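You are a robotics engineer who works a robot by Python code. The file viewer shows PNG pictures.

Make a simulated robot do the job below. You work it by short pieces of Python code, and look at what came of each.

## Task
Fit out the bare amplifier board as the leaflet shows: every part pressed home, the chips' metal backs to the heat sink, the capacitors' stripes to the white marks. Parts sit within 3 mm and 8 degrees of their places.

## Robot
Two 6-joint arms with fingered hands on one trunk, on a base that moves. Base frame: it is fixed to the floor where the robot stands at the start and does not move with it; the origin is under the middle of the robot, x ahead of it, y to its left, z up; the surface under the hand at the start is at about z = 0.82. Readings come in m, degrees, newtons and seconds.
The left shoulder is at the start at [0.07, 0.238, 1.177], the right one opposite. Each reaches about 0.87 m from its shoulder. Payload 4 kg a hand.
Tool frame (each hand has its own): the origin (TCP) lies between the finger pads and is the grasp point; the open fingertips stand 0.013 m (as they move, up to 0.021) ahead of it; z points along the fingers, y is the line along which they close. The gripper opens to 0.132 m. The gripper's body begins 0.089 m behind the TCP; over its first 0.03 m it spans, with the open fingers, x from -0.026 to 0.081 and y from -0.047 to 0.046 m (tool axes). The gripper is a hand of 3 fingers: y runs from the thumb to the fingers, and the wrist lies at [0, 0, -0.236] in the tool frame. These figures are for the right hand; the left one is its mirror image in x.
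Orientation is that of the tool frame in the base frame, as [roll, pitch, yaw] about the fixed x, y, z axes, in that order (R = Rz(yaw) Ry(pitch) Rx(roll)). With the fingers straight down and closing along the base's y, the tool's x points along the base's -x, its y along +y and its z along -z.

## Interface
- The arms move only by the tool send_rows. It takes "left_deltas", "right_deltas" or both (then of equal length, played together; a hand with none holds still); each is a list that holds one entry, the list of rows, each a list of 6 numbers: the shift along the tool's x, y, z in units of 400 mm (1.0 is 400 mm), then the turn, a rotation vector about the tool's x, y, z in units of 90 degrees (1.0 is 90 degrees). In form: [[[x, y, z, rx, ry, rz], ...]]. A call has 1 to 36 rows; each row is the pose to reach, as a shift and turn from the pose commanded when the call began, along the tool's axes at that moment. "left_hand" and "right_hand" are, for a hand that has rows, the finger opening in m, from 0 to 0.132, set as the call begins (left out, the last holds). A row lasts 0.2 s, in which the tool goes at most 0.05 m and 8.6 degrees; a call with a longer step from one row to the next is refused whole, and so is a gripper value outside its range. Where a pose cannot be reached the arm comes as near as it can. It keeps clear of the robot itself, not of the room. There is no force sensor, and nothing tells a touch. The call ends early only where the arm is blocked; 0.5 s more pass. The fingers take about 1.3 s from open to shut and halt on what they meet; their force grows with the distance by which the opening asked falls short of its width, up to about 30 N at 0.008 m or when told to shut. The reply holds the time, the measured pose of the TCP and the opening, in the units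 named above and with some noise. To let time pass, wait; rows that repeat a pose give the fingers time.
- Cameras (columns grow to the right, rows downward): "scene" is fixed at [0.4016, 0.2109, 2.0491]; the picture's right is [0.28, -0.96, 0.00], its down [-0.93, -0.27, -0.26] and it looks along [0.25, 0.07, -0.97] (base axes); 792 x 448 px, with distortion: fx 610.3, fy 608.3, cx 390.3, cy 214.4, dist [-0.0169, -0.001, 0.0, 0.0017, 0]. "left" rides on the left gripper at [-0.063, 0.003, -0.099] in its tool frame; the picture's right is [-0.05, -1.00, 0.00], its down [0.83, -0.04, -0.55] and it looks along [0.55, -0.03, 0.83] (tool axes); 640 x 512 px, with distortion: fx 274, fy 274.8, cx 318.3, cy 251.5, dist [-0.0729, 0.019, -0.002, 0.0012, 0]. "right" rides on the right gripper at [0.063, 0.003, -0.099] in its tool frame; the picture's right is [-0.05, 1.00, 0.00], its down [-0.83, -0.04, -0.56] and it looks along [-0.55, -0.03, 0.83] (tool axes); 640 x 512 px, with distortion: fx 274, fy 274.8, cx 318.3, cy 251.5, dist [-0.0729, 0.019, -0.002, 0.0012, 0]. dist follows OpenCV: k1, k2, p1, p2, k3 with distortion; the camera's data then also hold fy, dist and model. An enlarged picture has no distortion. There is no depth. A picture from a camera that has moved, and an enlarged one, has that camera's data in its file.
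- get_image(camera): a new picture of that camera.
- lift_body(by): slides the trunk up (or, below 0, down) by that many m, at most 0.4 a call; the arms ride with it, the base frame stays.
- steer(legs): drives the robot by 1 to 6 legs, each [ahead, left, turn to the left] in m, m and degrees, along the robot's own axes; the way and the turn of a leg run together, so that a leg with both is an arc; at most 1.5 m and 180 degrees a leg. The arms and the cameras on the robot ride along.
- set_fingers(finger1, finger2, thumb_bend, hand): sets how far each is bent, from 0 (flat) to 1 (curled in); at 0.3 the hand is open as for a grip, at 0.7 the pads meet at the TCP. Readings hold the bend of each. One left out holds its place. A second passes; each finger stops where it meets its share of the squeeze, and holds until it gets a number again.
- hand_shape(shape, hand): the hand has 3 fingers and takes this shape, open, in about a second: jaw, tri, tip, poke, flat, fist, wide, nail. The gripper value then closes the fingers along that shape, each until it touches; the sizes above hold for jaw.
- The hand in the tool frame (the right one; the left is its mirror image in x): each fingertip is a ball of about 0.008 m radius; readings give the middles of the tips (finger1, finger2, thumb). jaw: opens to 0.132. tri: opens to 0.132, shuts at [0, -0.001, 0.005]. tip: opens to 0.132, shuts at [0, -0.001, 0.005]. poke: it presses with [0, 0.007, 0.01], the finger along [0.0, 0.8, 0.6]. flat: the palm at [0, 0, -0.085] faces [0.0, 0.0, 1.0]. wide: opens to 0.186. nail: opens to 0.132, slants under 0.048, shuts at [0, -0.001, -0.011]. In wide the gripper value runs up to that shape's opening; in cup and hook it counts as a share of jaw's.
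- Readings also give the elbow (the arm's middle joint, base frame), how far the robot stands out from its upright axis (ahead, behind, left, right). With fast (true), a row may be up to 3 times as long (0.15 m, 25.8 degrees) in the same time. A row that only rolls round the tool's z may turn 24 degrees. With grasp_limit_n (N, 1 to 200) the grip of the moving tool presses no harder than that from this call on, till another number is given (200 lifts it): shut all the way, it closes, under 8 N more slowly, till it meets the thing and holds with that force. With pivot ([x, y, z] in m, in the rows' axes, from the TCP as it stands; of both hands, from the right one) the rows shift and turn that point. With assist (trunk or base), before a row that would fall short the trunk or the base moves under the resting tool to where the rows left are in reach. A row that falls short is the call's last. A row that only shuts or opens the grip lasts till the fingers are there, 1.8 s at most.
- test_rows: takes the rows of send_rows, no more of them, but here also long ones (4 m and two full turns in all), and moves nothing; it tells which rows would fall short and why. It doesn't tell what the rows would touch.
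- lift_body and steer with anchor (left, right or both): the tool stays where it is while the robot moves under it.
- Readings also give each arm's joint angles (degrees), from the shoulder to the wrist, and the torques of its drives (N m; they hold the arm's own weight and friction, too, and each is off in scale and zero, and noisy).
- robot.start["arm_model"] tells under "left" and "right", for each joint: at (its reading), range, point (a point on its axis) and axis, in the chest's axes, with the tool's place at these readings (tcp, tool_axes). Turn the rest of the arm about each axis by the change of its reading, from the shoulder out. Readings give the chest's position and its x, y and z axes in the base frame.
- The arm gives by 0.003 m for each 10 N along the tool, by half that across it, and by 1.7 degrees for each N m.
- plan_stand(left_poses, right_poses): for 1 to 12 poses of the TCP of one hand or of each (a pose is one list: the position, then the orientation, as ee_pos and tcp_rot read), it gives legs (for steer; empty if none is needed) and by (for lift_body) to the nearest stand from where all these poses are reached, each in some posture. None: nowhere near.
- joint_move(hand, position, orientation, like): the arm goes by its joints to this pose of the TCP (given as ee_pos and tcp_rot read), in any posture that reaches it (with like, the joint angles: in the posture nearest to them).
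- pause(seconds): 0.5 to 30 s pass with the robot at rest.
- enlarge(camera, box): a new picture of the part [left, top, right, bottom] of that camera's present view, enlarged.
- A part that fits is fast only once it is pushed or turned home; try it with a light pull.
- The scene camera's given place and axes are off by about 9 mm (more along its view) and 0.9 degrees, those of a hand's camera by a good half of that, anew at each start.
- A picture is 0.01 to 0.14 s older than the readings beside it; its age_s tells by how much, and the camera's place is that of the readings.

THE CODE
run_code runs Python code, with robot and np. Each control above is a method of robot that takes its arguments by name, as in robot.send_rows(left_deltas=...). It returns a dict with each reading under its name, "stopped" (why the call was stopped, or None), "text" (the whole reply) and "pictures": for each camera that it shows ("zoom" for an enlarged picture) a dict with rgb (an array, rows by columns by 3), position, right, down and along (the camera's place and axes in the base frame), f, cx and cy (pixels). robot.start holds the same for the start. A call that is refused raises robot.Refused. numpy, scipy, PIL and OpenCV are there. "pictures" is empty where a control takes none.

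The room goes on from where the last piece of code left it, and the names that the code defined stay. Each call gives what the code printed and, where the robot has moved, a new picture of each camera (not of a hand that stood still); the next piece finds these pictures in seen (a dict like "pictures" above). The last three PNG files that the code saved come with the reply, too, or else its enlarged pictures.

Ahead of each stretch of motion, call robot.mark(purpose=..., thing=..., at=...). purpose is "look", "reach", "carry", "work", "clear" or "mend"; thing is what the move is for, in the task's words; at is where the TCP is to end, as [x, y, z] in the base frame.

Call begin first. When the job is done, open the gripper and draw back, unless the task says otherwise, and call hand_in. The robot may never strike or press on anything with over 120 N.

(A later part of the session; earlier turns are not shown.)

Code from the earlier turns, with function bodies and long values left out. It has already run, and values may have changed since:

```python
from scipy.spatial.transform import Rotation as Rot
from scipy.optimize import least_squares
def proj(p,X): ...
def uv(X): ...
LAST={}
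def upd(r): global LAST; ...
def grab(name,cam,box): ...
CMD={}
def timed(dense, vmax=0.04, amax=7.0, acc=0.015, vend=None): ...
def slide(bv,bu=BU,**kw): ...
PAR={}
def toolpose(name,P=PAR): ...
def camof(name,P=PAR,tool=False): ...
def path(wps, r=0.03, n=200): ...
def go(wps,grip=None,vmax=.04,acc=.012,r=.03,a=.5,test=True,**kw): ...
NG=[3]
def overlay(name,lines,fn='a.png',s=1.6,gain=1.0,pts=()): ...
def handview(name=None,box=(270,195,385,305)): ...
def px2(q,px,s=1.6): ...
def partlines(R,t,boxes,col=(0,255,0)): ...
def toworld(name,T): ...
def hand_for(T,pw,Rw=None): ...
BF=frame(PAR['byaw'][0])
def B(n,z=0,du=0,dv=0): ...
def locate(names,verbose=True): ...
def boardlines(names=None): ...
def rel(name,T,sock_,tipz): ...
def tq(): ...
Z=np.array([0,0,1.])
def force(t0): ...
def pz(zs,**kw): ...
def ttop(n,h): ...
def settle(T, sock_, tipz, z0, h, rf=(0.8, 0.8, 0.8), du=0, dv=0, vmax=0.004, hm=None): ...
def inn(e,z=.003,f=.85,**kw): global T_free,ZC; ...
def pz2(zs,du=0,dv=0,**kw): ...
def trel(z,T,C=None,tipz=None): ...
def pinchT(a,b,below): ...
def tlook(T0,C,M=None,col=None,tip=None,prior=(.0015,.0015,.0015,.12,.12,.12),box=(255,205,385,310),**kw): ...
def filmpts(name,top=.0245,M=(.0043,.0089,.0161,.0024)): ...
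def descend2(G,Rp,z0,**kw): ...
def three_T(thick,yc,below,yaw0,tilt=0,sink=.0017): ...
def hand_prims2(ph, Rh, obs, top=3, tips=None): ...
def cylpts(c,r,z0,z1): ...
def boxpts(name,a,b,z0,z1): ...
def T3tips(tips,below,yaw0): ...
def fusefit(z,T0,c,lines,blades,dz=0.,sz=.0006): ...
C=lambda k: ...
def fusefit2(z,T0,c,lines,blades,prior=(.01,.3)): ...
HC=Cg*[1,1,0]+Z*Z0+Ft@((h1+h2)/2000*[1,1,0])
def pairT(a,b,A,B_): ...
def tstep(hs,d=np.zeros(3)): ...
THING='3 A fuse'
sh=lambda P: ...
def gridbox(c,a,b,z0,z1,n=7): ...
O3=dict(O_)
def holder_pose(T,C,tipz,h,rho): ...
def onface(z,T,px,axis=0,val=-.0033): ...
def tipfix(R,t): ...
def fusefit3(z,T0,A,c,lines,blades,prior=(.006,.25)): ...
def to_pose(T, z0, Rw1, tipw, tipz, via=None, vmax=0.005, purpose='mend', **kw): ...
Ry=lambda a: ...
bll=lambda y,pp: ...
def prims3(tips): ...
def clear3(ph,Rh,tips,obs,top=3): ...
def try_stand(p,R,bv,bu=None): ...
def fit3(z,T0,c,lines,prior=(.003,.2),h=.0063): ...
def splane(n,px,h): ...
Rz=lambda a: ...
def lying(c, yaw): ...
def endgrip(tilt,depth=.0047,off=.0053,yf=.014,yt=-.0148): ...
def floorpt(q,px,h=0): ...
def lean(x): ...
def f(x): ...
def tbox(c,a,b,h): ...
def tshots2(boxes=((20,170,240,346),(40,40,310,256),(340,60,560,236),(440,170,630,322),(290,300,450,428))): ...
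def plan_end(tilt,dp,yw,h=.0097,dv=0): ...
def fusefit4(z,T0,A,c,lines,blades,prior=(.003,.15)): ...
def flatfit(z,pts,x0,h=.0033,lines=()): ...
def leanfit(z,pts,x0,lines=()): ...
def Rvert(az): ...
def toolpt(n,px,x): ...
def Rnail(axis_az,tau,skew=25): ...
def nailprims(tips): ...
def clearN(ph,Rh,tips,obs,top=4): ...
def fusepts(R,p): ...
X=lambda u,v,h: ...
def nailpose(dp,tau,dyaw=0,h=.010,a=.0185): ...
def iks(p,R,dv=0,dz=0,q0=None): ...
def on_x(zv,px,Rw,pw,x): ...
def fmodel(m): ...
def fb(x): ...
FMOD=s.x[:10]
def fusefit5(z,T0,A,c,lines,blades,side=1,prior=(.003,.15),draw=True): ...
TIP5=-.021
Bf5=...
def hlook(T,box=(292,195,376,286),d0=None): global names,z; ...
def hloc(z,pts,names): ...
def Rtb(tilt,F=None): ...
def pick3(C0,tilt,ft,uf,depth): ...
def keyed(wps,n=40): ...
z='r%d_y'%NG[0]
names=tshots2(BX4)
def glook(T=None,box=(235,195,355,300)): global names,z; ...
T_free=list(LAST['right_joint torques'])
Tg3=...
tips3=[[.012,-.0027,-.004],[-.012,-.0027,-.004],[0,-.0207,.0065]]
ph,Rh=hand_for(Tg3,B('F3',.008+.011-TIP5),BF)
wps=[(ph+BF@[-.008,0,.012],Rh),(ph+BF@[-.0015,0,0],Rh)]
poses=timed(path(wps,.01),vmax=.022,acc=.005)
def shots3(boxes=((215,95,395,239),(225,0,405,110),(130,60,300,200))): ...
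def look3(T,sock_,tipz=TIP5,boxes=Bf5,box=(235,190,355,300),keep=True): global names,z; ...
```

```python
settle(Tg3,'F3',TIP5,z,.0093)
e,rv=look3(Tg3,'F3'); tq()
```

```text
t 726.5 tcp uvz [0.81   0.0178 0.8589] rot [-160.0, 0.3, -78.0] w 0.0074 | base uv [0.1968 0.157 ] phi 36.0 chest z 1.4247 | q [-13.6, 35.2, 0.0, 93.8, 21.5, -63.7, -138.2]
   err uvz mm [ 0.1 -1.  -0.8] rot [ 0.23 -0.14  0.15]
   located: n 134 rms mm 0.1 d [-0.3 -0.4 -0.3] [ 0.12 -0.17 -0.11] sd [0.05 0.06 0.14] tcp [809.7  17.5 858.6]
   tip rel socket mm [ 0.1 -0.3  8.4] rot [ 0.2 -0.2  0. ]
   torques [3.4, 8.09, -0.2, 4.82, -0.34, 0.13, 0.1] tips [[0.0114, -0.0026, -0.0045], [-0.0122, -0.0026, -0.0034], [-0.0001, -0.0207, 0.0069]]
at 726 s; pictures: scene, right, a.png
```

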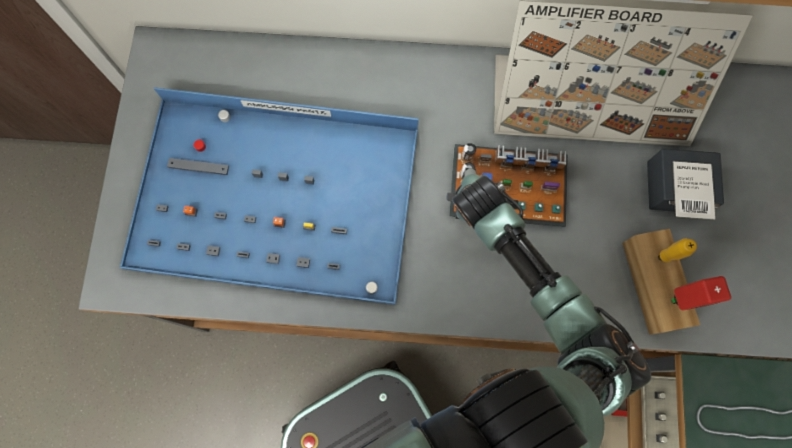

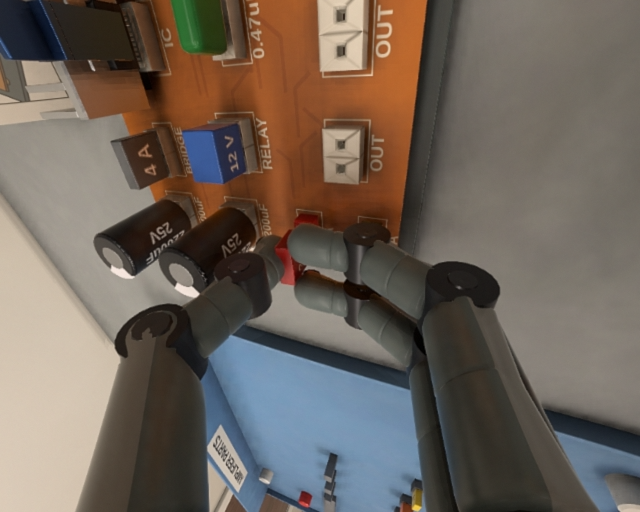

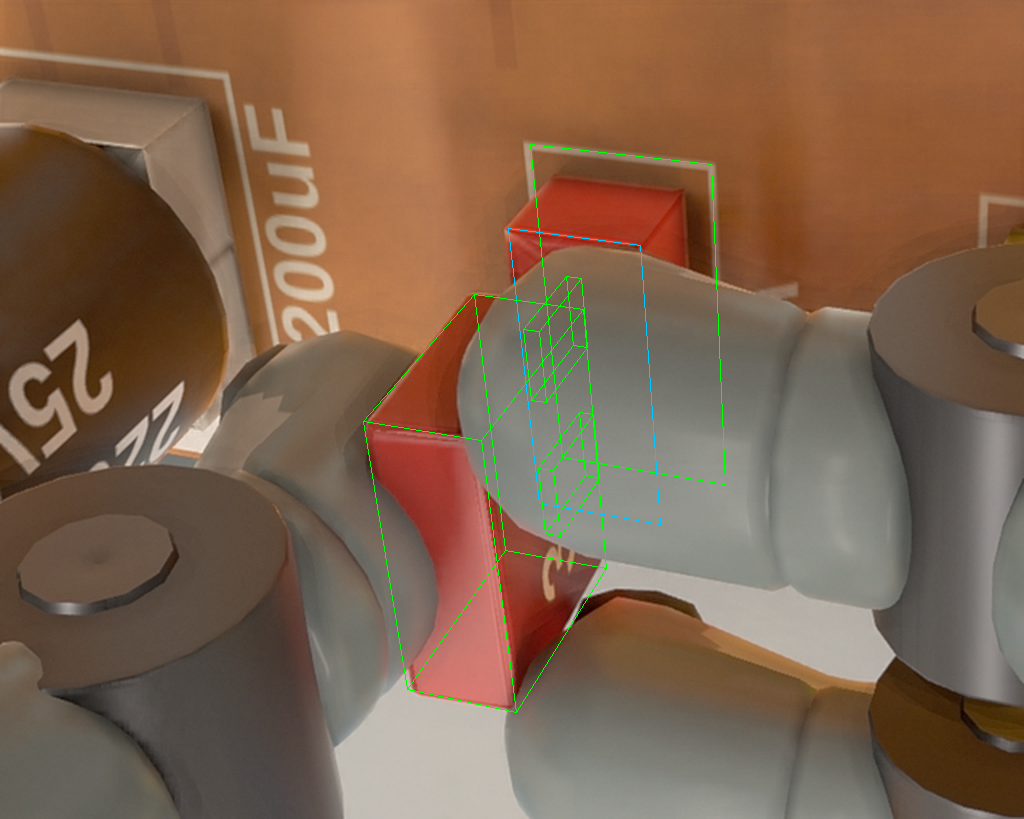

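```python
inn(e,.0032)
e,rv=look3(Tg3,'F3'); tq()
```

```text
t 727.5 tcp uvz [0.8092 0.0183 0.8548] rot [-160.1, 0.1, -78.0] w 0.0075 | base uv [0.1968 0.157 ] phi 36.0 chest z 1.4241 | q [-12.7, 34.4, 0.0, 92.6, 21.3, -63.8, -139.1]
   err uvz mm [-0.7 -0.8  0.3] rot [ 0.03 -0.05  0.15]
   hand pushes with uvz N [ 2.6  1.3 -7.4]
   located: n 110 rms mm 0.1 d [0.9 0.7 0.4] [ 0.24  0.   -0.09] sd [0.05 0.05 0.13] tcp [810.1  19.  855.2]
   tip rel socket mm [0.4 1.1 5. ] rot [0.1 0.1 0. ]
   torques [3.47, 6.23, -0.31, 3.1, -0.22, 0.1, -0.01] tips [[0.0118, -0.0045, -0.005], [-0.0116, -0.0038, -0.005], [-0.0001, -0.0207, 0.0069]]
at 728 s; pictures: scene, right, a.png
```

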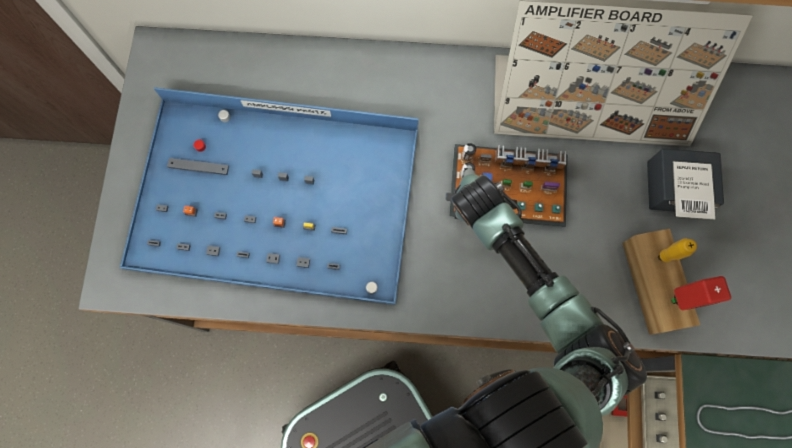

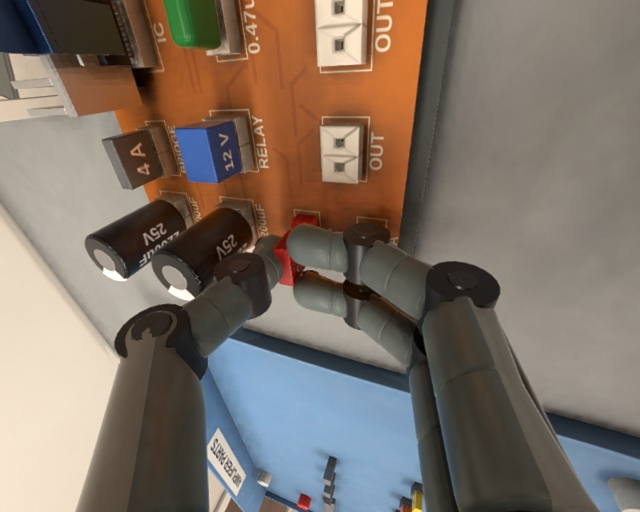

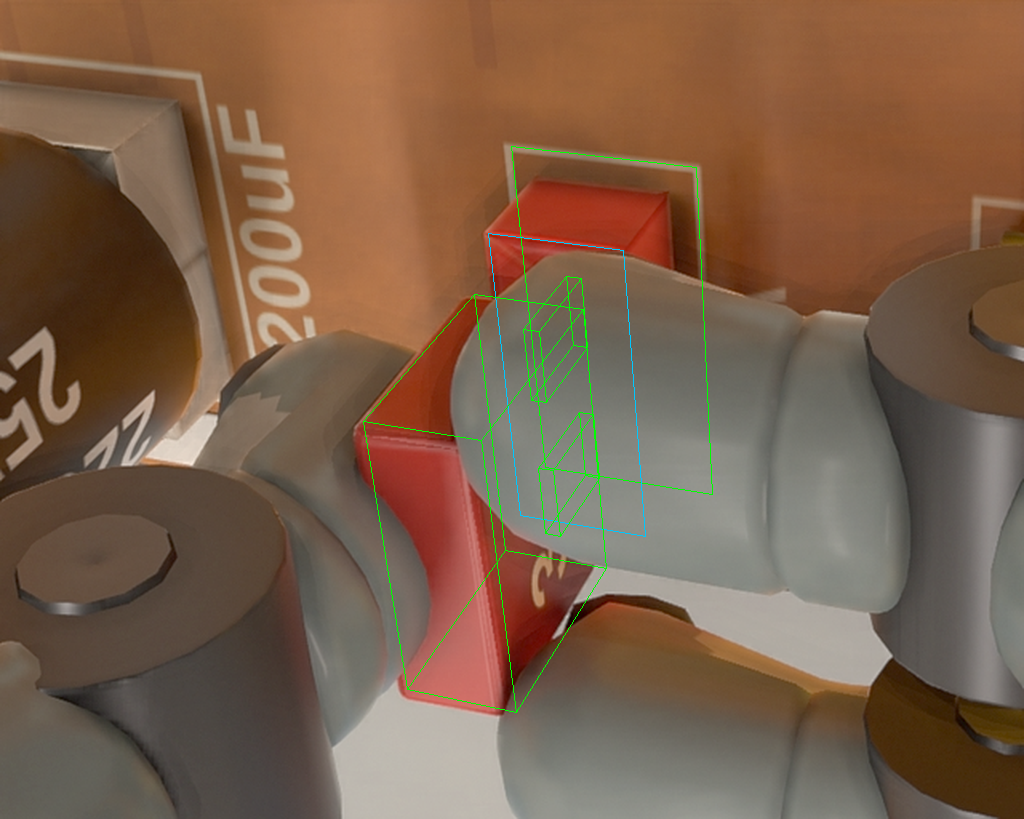

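```python
pz2([2.6,1.8,.9,0,-.8],du=-.4,dv=-.9)
e,rv=look3(Tg3,'F3'); tq()
```

```text
t 728.7 tcp uvz [0.8097 0.0179 0.8529] rot [-160.1, 0.2, -77.9] w 0.0073 | base uv [0.1968 0.157 ] phi 36.0 chest z 1.4241 | q [-12.8, 34.3, 0.0, 92.2, 21.4, -63.3, -139.3]
   err uvz mm [ 0.3 -0.3  2.4] rot [ 0.13 -0.04  0.25]
   hand pushes with uvz N [ 3.7 -0.4 -9.2]
   located: n 115 rms mm 0.1 d [0.1 0.6 0.2] [ 0.19 -0.01 -0.13] sd [0.05 0.05 0.13] tcp [809.8  18.5 853.1]
   tip rel socket mm [0.1 0.7 2.8] rot [0.1 0.1 0.1]
   torques [2.14, 6.85, -0.29, 2.22, -0.59, 0.02, 0.03] tips [[0.0118, -0.0045, -0.005], [-0.0116, -0.0038, -0.005], [-0.0001, -0.0207, 0.0069]]
at 729 s; pictures: scene, a.png
```

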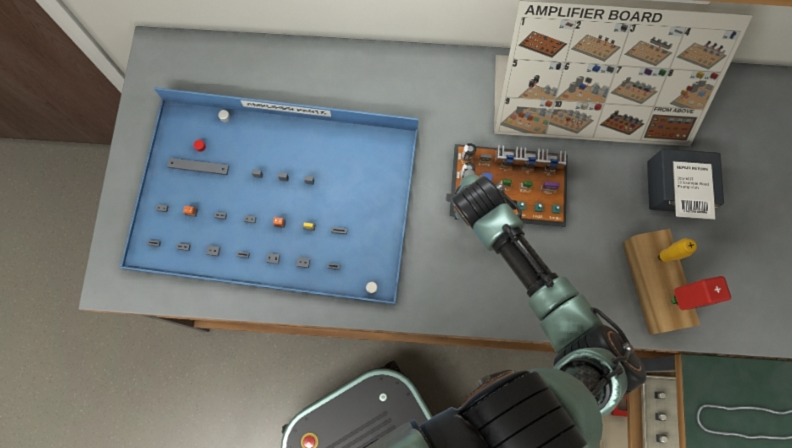

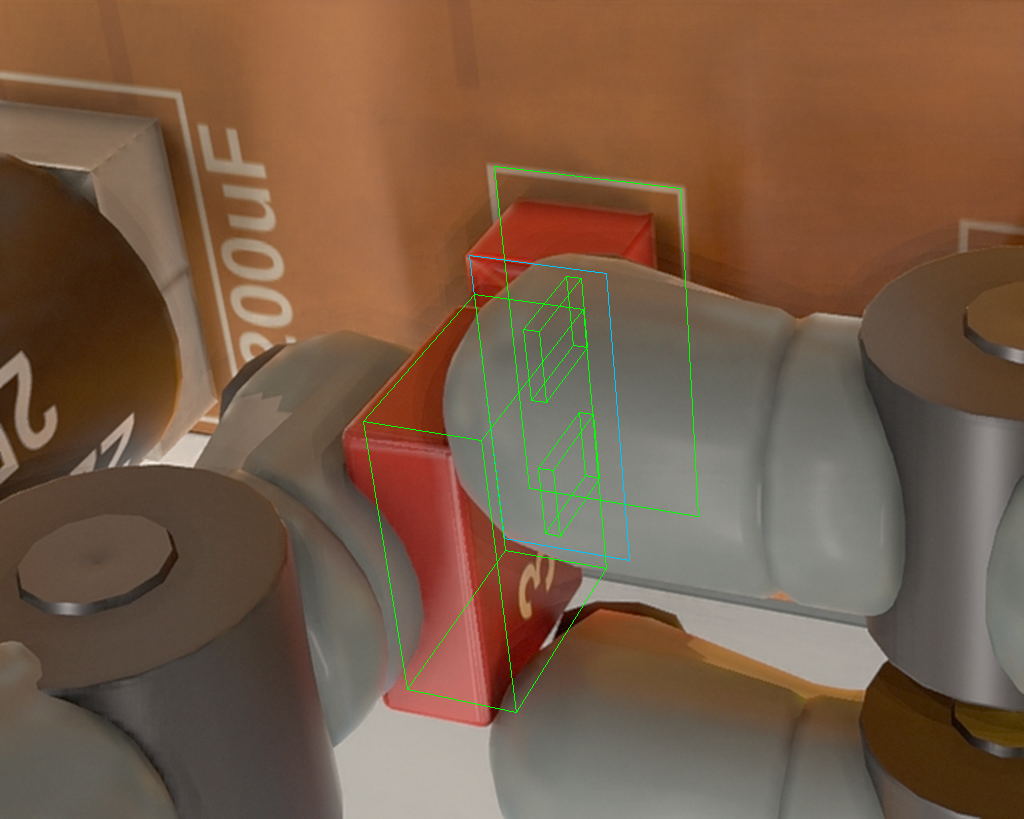

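```python
overlay(z,[],'b.png',gain=1.7)
Tp=fusefit5(z,Tg3,[None]*4,{'t+-':(341,432),'t-+':(489,727),'t++':(383,706)},[('t+-','b+-',[(352,420),(440,326)]),('t--','t-+',[(462,520),(486,700)]),('t++','t-+',[(400,711),(475,725)])],[None]*4,prior=(.002,.05))
rel(z,Tp,'F3',TIP5)
```

```text
res [-0.9  0.3  0.2  0.4 -0.5 -0.   0.3 -0.4  1.   0.   0.7  0.1 -0.5 -0.8  0.1 -0.  -0.8  0.1]
t mm [ -1.7 -15.9  -2.6] sd [0.6 0.2 0.8] rot sd [1.  1.  0.4]
[array([-11.6, -13.5,  -1.2]), array([-12.2,   9.8,  -2.2]), array([ 7.8, -1.8, -7.2])]
   tip rel socket mm [1.6 2.5 3.2] rot [2.3 0.2 0.6]
at 729 s; pictures: b.png, a.png
```

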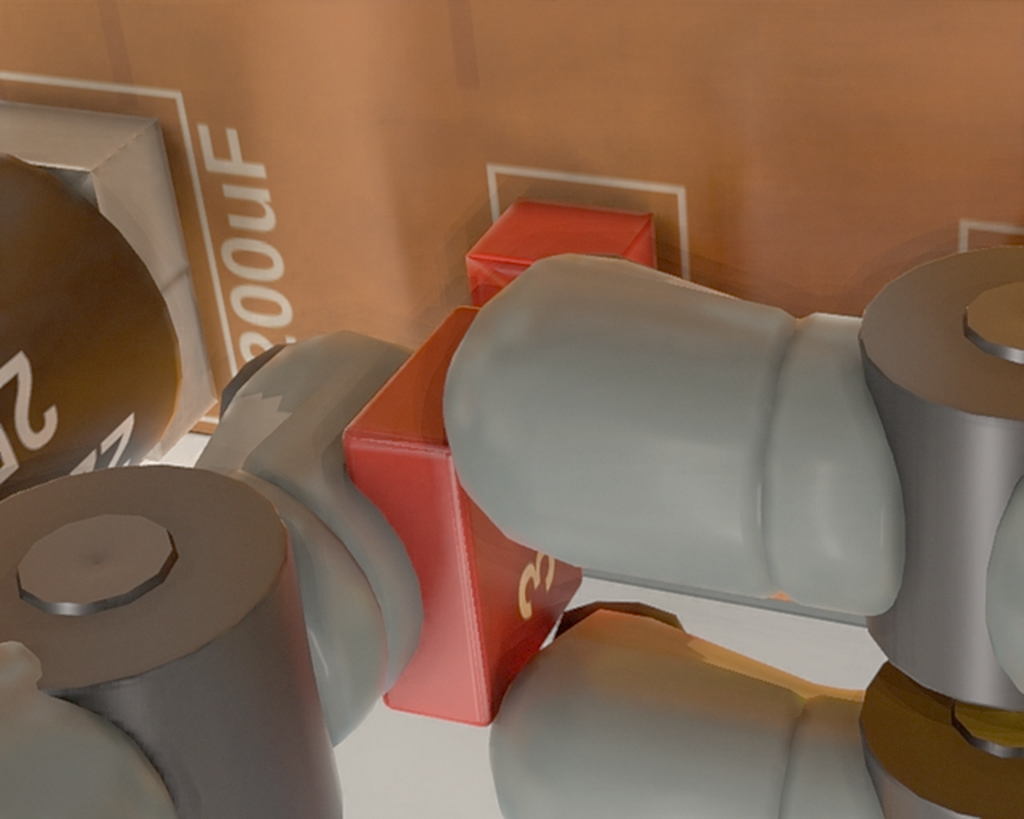

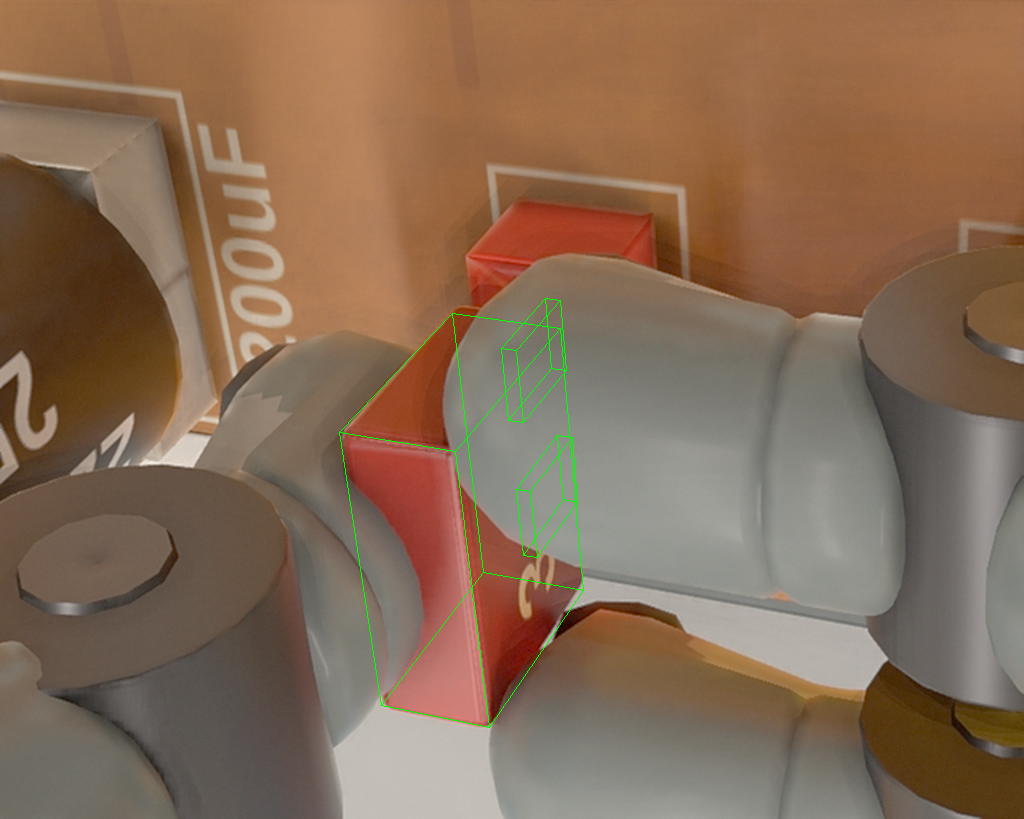

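```python
def sockfit(z,sock_,c,lines,model=None,tipz=TIP5,x0=.004):
    q=camof(z); Cc=model or fmodel(FMOD)[1]
    def pose(x): Rw=BF@Rot.from_rotvec(x[3:]).as_matrix(); return Rw,B(sock_,x[2],x[0],x[1])-Rw@[0,0,tipz]
    def f(x):
        Rw,pw=pose(x); r=[(proj(q,pw+Rw@np.array(Cc(k)))[0]-px2(q,px))/1.3 for k,px in c.items()]
        for k1,k2,pp in lines:
            a,b=proj(q,np.array([pw+Rw@np.array(Cc(k1)),pw+Rw@np.array(Cc(k2))])); d=(b-a)/np.linalg.norm(b-a)
            for px in pp: e=px2(q,px)-a; r.append([(d[0]*e[1]-d[1]*e[0])/1.3])
        return np.r_[np.concatenate(r),x[0]/.0002,x[1]/.0003,x[3:]/.04]
    s=least_squares(f,[0,0,x0,0,0,0],x_scale=[.001]*3+[.02]*3); sd=np.sqrt(np.diag(np.linalg.inv(s.jac.T@s.jac)))
    print('res',s.fun.round(1)); print('   tip mm',(s.x[:3]*1000).round(1),'sd z',round(sd[2]*1000,2),'rot',np.degrees(s.x[3:]).round(1)); return pose(s.x)
Rw,pw=sockfit(z,'F3',{'t+-':(341,432),'t-+':(489,727),'t++':(383,706),'b+-':(459,305),'b-+':(583,578)},[('t+-','b+-',[(352,420),(440,326)]),('t--','t-+',[(462,520),(486,700)]),('t++','t-+',[(400,711),(475,725)])])
overlay(z,partlines(Rw,pw,Bf5),'a.png',gain=1.7)
```

```text
res [-0.9  1.1  0.2  1.3 -1.3 -1.3 -0.5 -1.1  1.9  1.7 -0.   1.1  1.7  0.   1.4 -0.5  0.9  0.5 -0.1  0.5 -0.6]
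   tip mm [0.2 0.1 5. ] sd z 0.22 rot [-0.3  1.1 -1.3]
at 729 s; pictures: a.png
```

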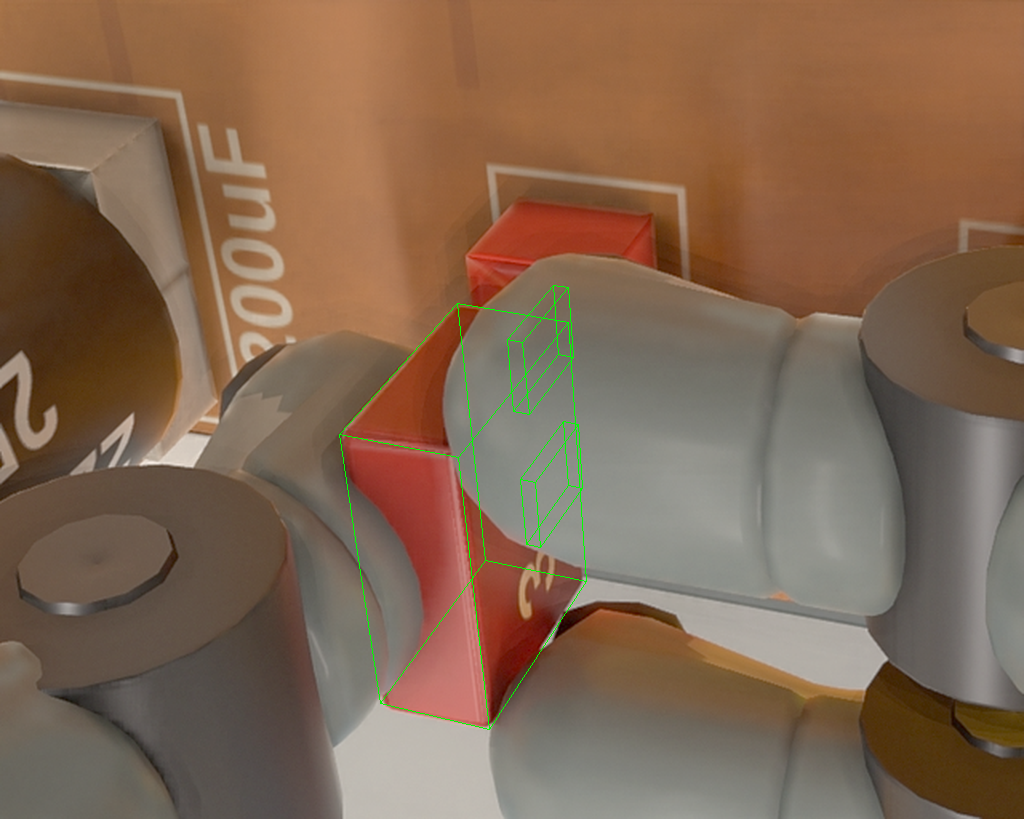

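```python
pz2([-1.7,-2.6,-3.5,-4.4],du=-.2,dv=-.5)
e,rv=look3(Tg3,'F3'); tq(); overlay(z,[],'a.png',gain=1.7)
```

```text
t 729.8 tcp uvz [0.8095 0.0183 0.8521] rot [-160.0, 0.2, -77.9] w 0.0073 | base uv [0.1968 0.157 ] phi 36.0 chest z 1.4248 | q [-12.7, 34.1, 0.0, 91.9, 21.2, -63.0, -139.4]
   err uvz mm [0.2 0.6 5.2] rot [ 0.13 -0.14  0.25]
   hand pushes with uvz N [  3.7  -0.1 -11.1]
   located: n 98 rms mm 0.11 d [ 0.2  0.1 -0.4] [ 0.23 -0.02 -0.11] sd [0.05 0.06 0.14] tcp [809.7  18.5 851.7]
   tip rel socket mm [0.  0.7 1.5] rot [ 0.2 -0.   0.1]
   torques [2.1, 6.28, -0.38, 1.65, -0.42, -0.13, 0.02] tips [[0.0118, -0.0045, -0.005], [-0.0119, -0.0043, -0.006], [-0.0001, -0.0207, 0.0069]]
at 730 s; pictures: scene, a.png
```

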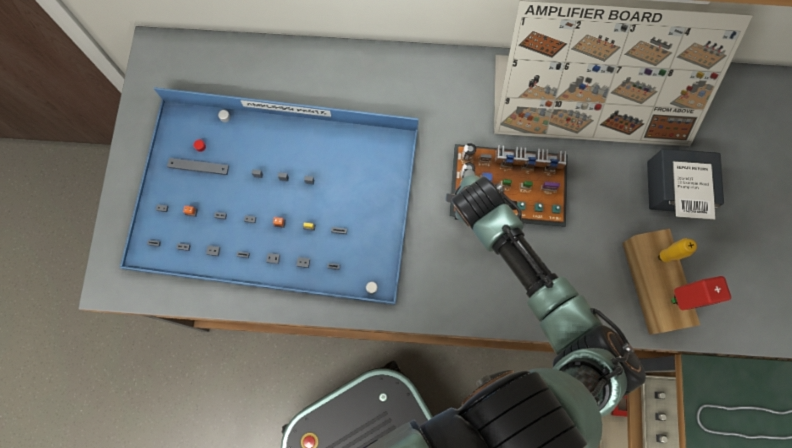

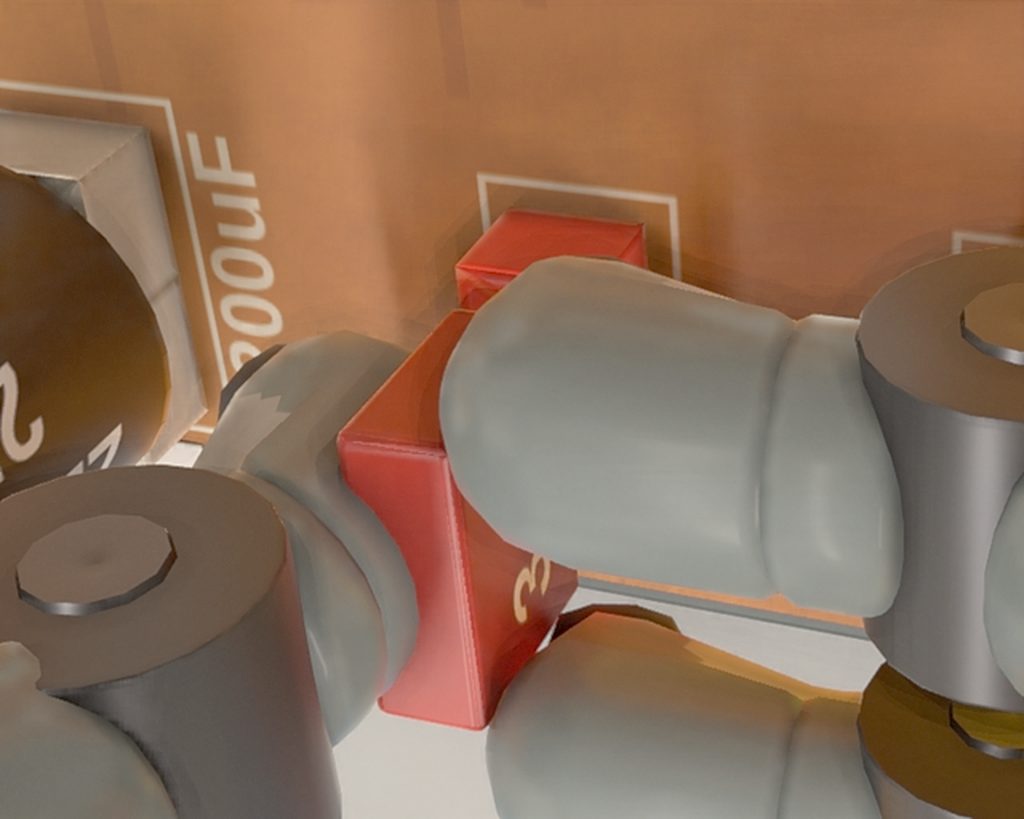

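```python
Rw,pw=sockfit(z,'F3',{'t+-':(336,436),'t-+':(484,731),'t++':(378,710),'b+-':(454,308),'b-+':(579,583)},[])
pz2([-5.4,-6.4,-7.4,-8.4,-9],du=-.4,dv=-.3)
e,rv=look3(Tg3,'F3'); tq(); overlay(z,[],'a.png',gain=1.7)
```

```text
res [ 0.   0.4  0.9  1.3 -1.1 -1.2 -0.3 -1.4  1.4  1.   1.3  0.   0.   0.1 -0.7]
   tip mm [0.3 0.  4.2] sd z 0.25 rot [ 0.1  0.3 -1.5]
t 731.2 tcp uvz [0.8104 0.0184 0.8469] rot [-160.0, 0.2, -78.0] w 0.008 | base uv [0.1968 0.157 ] phi 36.0 chest z 1.4247 | q [-12.6, 33.5, 0.0, 91.1, 20.8, -62.3, -139.8]
   err uvz mm [1.6 0.9 4.6] rot [ 0.13 -0.14  0.15]
   hand pushes with uvz N [ 4.   0.3 -9.8]
   located: n 74 rms mm 0.1 d [-1.5  0.3  0.3] [ 0.17 -0.03 -0.05] sd [0.06 0.06 0.14] tcp [808.9  18.6 847.2]
   tip rel socket mm [-0.7  0.8 -3. ] rot [ 0.1 -0.   0.1]
   torques [2.36, 6.44, -0.2, 2.37, -0.53, 0.13, 0.04] tips [[0.0114, -0.0047, -0.0062], [-0.0131, -0.0057, -0.0058], [0.0001, -0.0207, 0.0047]]
at 731 s; pictures: scene, right, a.png
```

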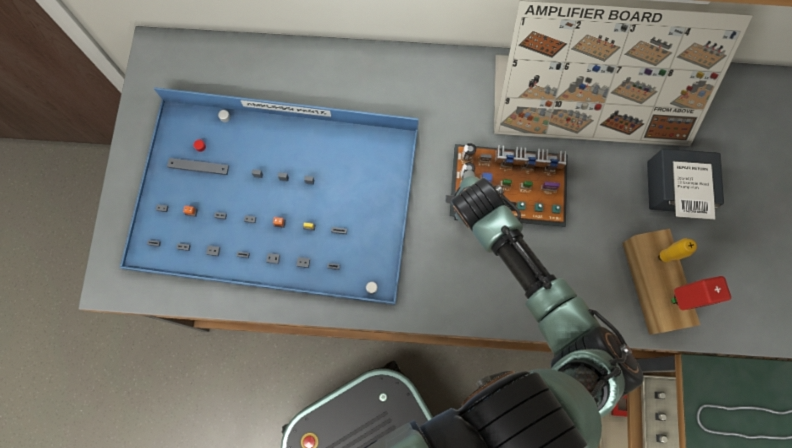

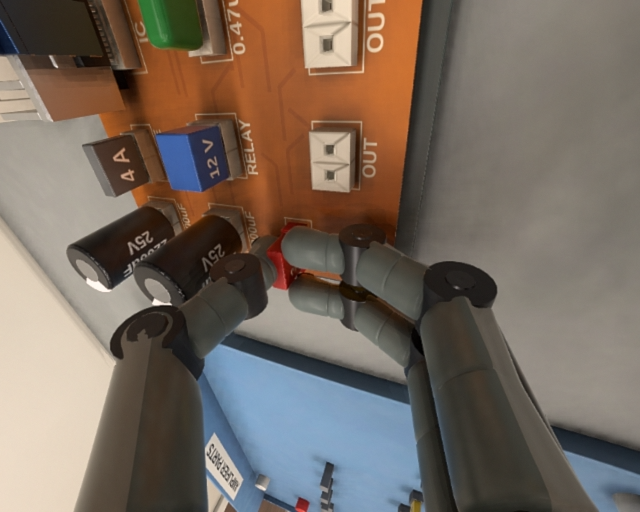

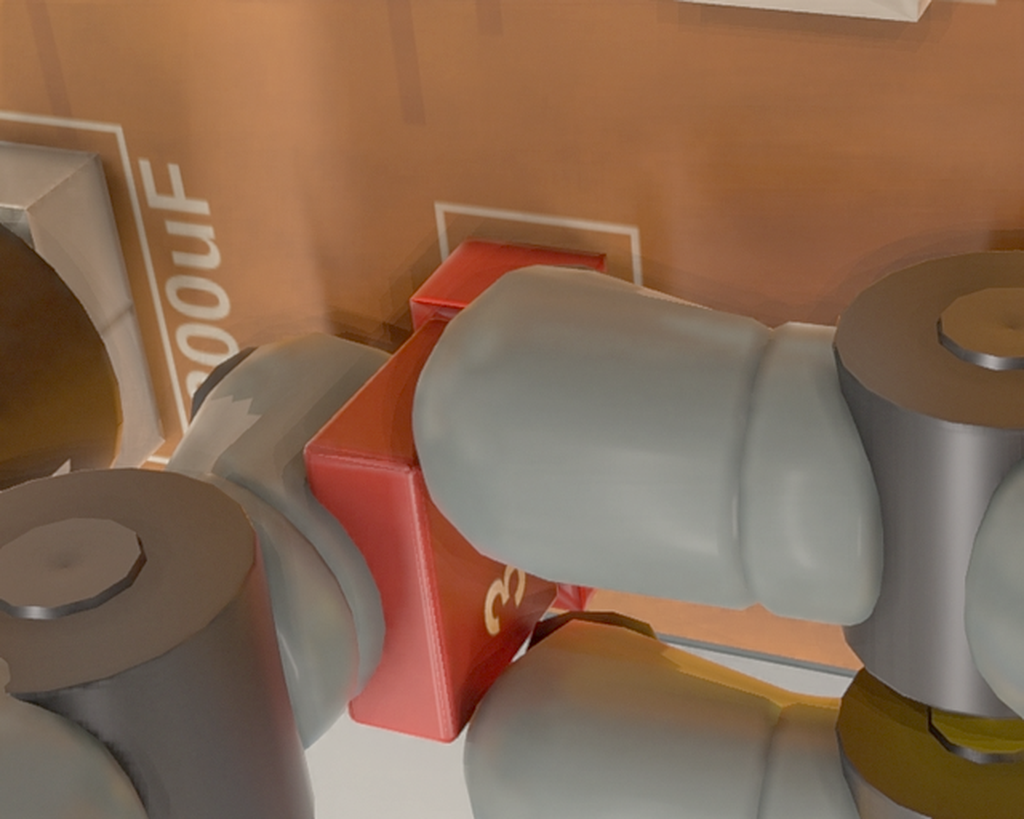

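```python
Rw,pw=sockfit(z,'F3',{'t+-':(302,447),'t-+':(452,743),'t++':(346,722),'b+-':(430,317),'t--':(417,464)},[('t-+','b-+',[(470,716),(540,615)])])
overlay(z,partlines(Rw,pw,Bf5)+boardlines(['F3']),'a.png',gain=1.7)
```

```text
res [-1.  -1.8  0.3  1.3 -1.1 -2.  -1.3 -1.6  0.9  1.9 -1.5 -2.3  1.4  0.7  0.3  0.8 -0.5]
   tip mm [0.3 0.2 1.2] sd z 0.24 rot [ 0.7  1.8 -1. ]
at 731 s; pictures: a.png
```

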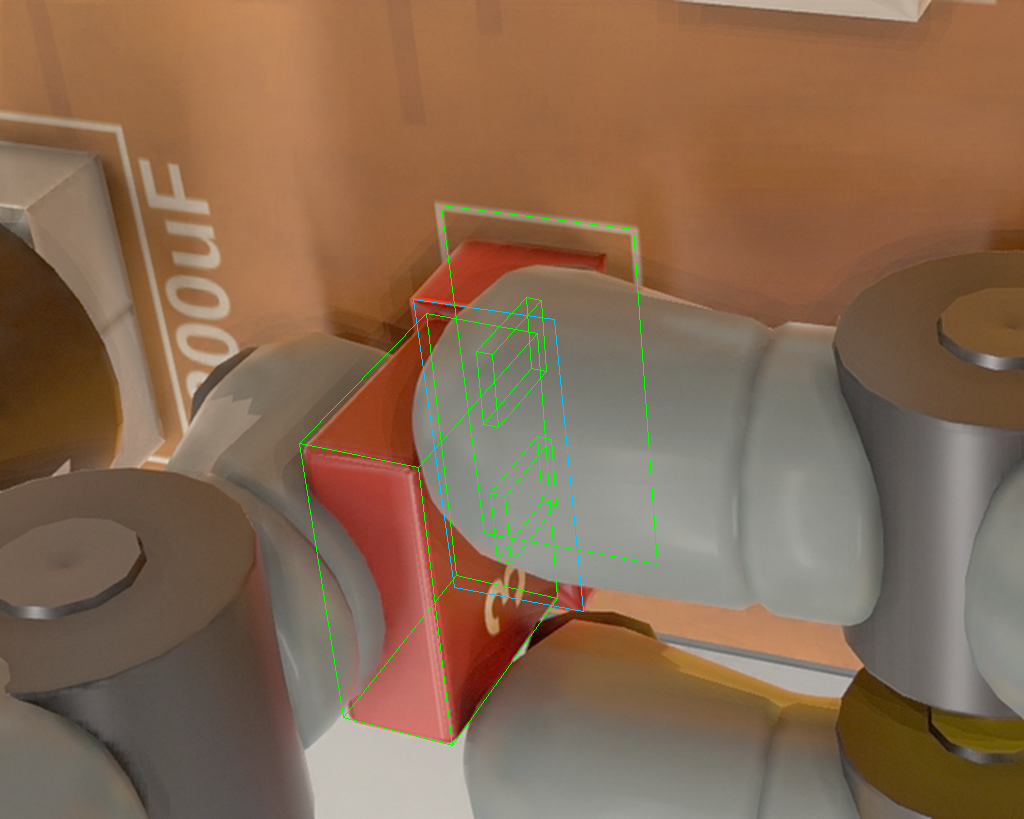

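```python
pz([-10,-10.8])
pz([-7.5,-4.5,-2,0,1.6])
e,rv=look3(Tg3,'F3'); tq(); overlay(z,partlines(BF,B('F3',.0222),Bf5[:1]),'a.png',gain=1.7)
```

```text
t 732.0 tcp uvz [0.8101 0.0175 0.8462] rot [-159.9, 0.3, -77.9] w 0.0079 | base uv [0.1968 0.157 ] phi 36.0 chest z 1.4244 | q [-12.5, 33.3, 0.0, 90.9, 20.5, -62.1, -139.8]
   err uvz mm [1.3 0.1 5.7] rot [ 0.23 -0.24  0.25]
   hand pushes with uvz N [  2.9   1.1 -13.2]
t 733.2 tcp uvz [0.8081 0.0172 0.8502] rot [-160.9, 0.2, -77.9] w 0.0074 | base uv [0.1969 0.1571] phi 36.0 chest z 1.4237 | q [-13.1, 34.4, 0.0, 92.2, 21.7, -63.4, -139.3]
   err uvz mm [-0.7 -0.3 -2.7] rot [0.12 0.76 0.25]
   hand pushes with uvz N [ 0.3 -3.1  5.3]
   located: n 89 rms mm 0.09 d [ 1.2  0.8 -0.4] [ 0.13 -0.26 -0.37] sd [0.06 0.05 0.13] tcp [809.4  18.  849.8]
   tip rel socket mm [-0.5  0.1 -0.5] rot [ 0.1  0.6 -0.1]
   torques [4.46, 10.5, -0.34, 5.26, -1.08, -0.01, 0.08] tips [[0.0114, -0.0038, -0.0053], [-0.0118, -0.0038, -0.0053], [-0.0003, -0.0202, 0.0053]]
at 733 s; pictures: scene, left, a.png
```

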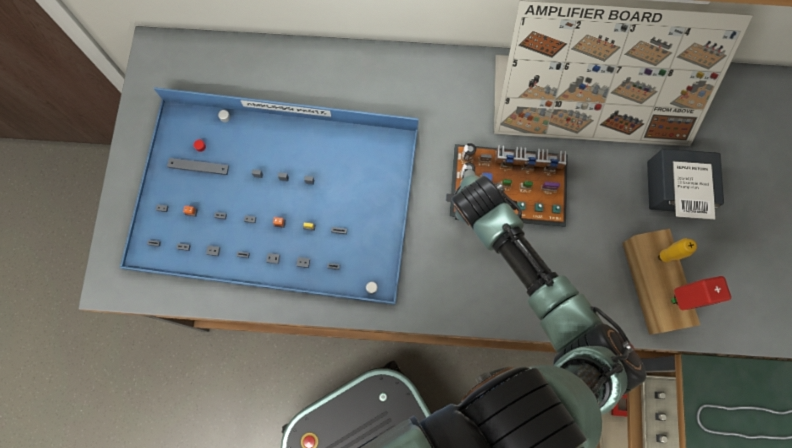

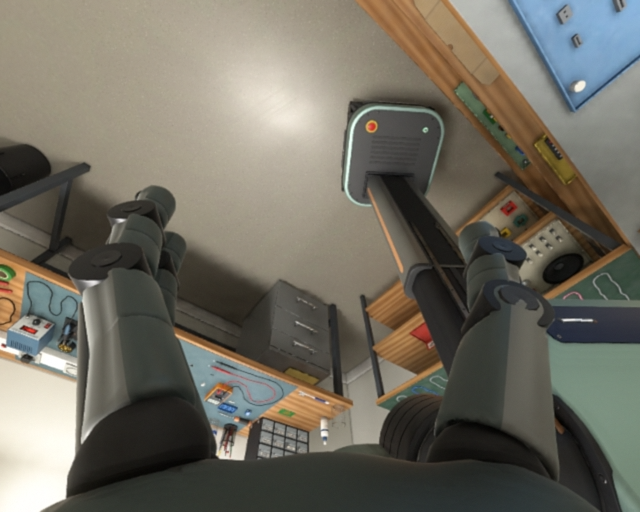

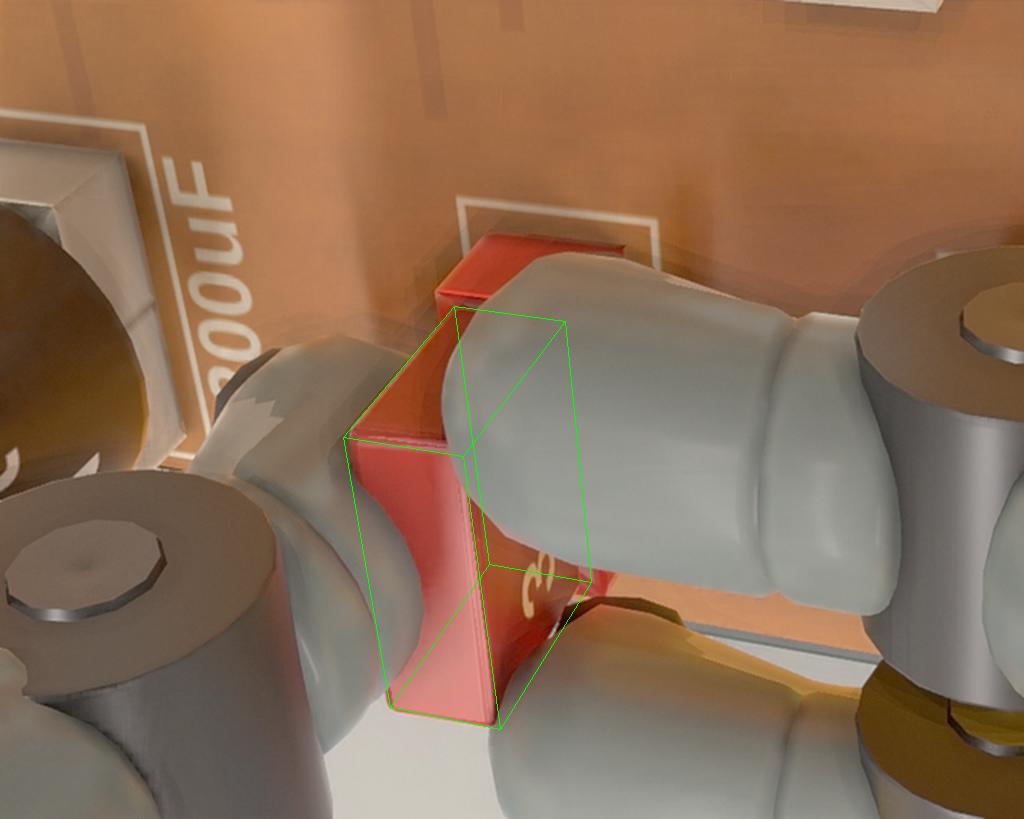

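```python
t,R=toolpose(z); tn=t-Z*.001
def bbox(name,a,b,h,z0=0): return np.array([B(name,zz,x,y) for x in np.linspace(-a,a,5) for y in np.linspace(-b,b,11) for zz in np.linspace(z0,h,8)])
O4=dict(O3); O4['F3']=bbox('F3',.0035,.00945,.0222,.008); O4['F3s']=bbox('F3',.0045,.0105,.008)
for ft,th in (((-.0034,-.0035),-.0235),((-.0034,-.0035),-.026),((-.0018,-.002),-.0245),((-.0018,-.002),-.026)):
    tp=[[.012,*ft],[-.012,*ft],[0,th,.004]]; print(ft,th,clear3(tn,R,tp,O4,4),[(BF.T@(tn+R@np.array(x)-B('F3',0))*1000).round(1).tolist() for x in tp])
print([(BF.T@(t+R@np.array(x)-B('F3',0))*1000).round(1).tolist() for x in LAST['right_fingertips']])
```

```text
(-0.0034, -0.0035) -0.0235 [(-1.9, 'F3', 'th tip'), (0.4, 'CP2', 'th mid'), (1.1, 'F3s', 'th tip'), (5.7, 'F1s', 'f2 tip')] [[-10.7, -12.7, 16.4], [-10.9, 11.3, 16.6], [10.7, -0.6, 16.1]]
(-0.0034, -0.0035) -0.026 [(-1.1, 'CP2', 'th mid'), (-0.9, 'F3', 'f2 tip'), (2.2, 'F3s', 'f1 tip'), (5.7, 'F1s', 'f2 tip')] [[-10.7, -12.7, 16.4], [-10.9, 11.3, 16.6], [13.0, -0.5, 16.9]]
(-0.0018, -0.002) -0.0245 [(-1.0, 'F3', 'th tip'), (-0.2, 'CP2', 'th mid'), (1.4, 'F3s', 'f2 tip'), (3.8, 'F1s', 'f2 tip')] [[-11.7, -12.7, 14.5], [-11.9, 11.3, 14.6], [11.6, -0.5, 16.4]]
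(-0.0018, -0.002) -0.026 [(-1.1, 'CP2', 'th mid'), (0.1, 'F3', 'f2 tip'), (1.4, 'F3s', 'f2 tip'), (3.8, 'F1s', 'f2 tip')] [[-11.7, -12.7, 14.5], [-11.9, 11.3, 14.6], [13.0, -0.5, 16.9]]
[[-10.9, -12.1, 19.3], [-11.1, 11.1, 19.4], [8.0, -0.3, 14.8]]
at 733 s; pictures: none, as the robot has not moved
```

```python
robot.mark(purpose='clear',thing=THING,at=list(CMD['p']+Z*.04))
pz([0,-.8])
upd(robot.set_fingers(finger1=.763,finger2=.763,thumb_bend=.61,hand='right')); print(LAST['right_bend']); tq(); force(T_free)
e,rv=look3(Tg3,'F3'); overlay(z,partlines(BF,B('F3',.0222),Bf5[:1]),'a.png',gain=1.7)
t,R=toolpose(z); print([(BF.T@(t+R@np.array(x)-B('F3',0))*1000).round(1).tolist() for x in LAST['right_fingertips']])
```

```text
t 733.8 tcp uvz [0.808  0.0172 0.8499] rot [-160.6, 0.3, -77.9] w 0.0075 | base uv [0.1968 0.157 ] phi 36.0 chest z 1.4245 | q [-12.9, 34.3, 0.0, 91.8, 21.7, -63.0, -139.5]
   err uvz mm [-0.8 -0.2 -0.6] rot [0.22 0.46 0.25]
   hand pushes with uvz N [ 2.2 -3.3 -0.6]
[0.76, 0.76, 0.64]
   torques [4.44, 6.98, -0.4, 4.18, -0.21, 0.1, -0.01] tips [[0.012, -0.0018, -0.0025], [-0.0115, -0.0019, -0.0036], [-0.0002, -0.0236, 0.0064]]
   hand pushes with uvz N [ 1.3  1.1 -3.1]
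   located: n 96 rms mm 0.1 d [ 1.4  0.7 -0.8] [ 0.09 -0.19 -0.32] sd [0.06 0.06 0.14] tcp [810.4  16.3 850.2]
   tip rel socket mm [ 0.7 -1.6 -0. ] rot [ 0.   0.2 -0.2]
[[-10.9, -14.3, 16.4], [-11.3, 9.2, 17.6], [12.6, -2.0, 15.5]]
at 735 s; pictures: scene, right, a.png
```

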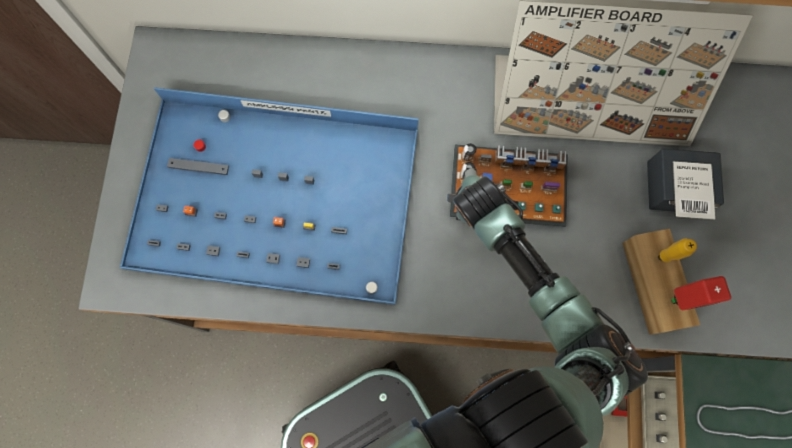

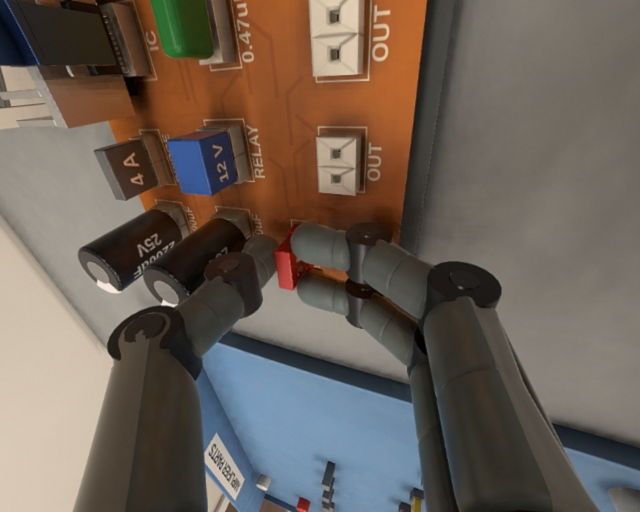

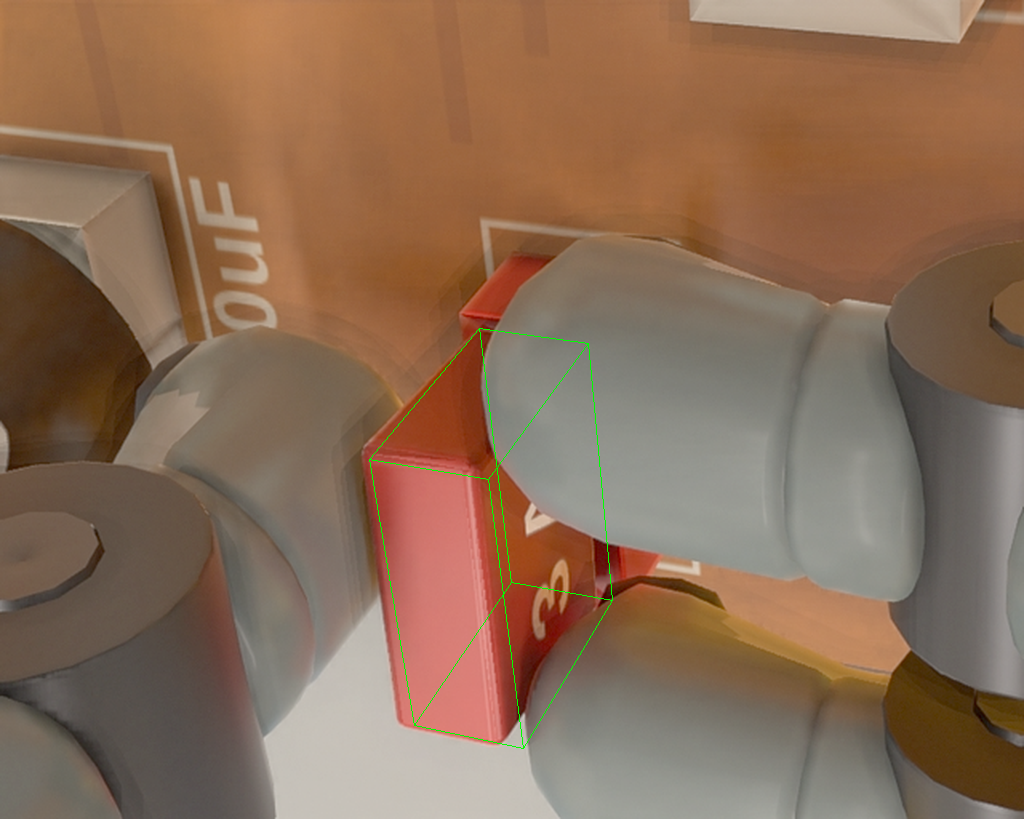

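```python
p=CMD['p'].copy(); R=CMD['R']; d=BF@np.array([-.001,.001,0])
F1C=ttop('f1',0); print(uv(F1C))
pg,Rg3=pick3(F1C,24.5,(-.0048,-.0047),-.0100,.0040)
robot.mark(purpose='clear',thing=THING,at=list(p+Z*.045-BF@[.03,0,0]))
wps=[(p+d+Z*.002,R),(p+d+Z*.016,R),(p+Z*.04+BF@[-.03,0,0],R)]
go(wps,vmax=.012,acc=.002,r=.004,a=0,test=False); tq()
names=shots3(); locate(names); z=names[0][:-1]+'z'; grab(z,'right',[240,150,380,290]); overlay(z,partlines(BF,B('F3',.0222),Bf5[:1]),'a.png',gain=1.4)
```

```text
[0.7191 0.3304 0.8246]
t 737.5 tcp uvz [0.78   0.0139 0.8903] rot [-160.4, 0.2, -78.0] w 0.0106 | base uv [0.1968 0.157 ] phi 36.0 chest z 1.4242 | q [-20.3, 40.4, 0.0, 104.8, 23.2, -67.6, -131.0]
   err uvz mm [ 1.2 -3.5 -0.2] rot [0.12 0.26 0.15]
   torques [3.13, 6.96, -0.35, 4.48, -0.4, 0.04, 0.0] tips [[0.0119, -0.0015, -0.0021], [-0.0121, -0.003, -0.0018], [0.0002, -0.0238, 0.0038]]
   located: n 192 rms mm 0.13 d [-0.1  2.7 -0.3] [ 0.15 -0.16 -0.34] sd [0.04 0.09 0.11] tcp [780.   16.7 890. ]
at 738 s; pictures: scene, right, a.png
```

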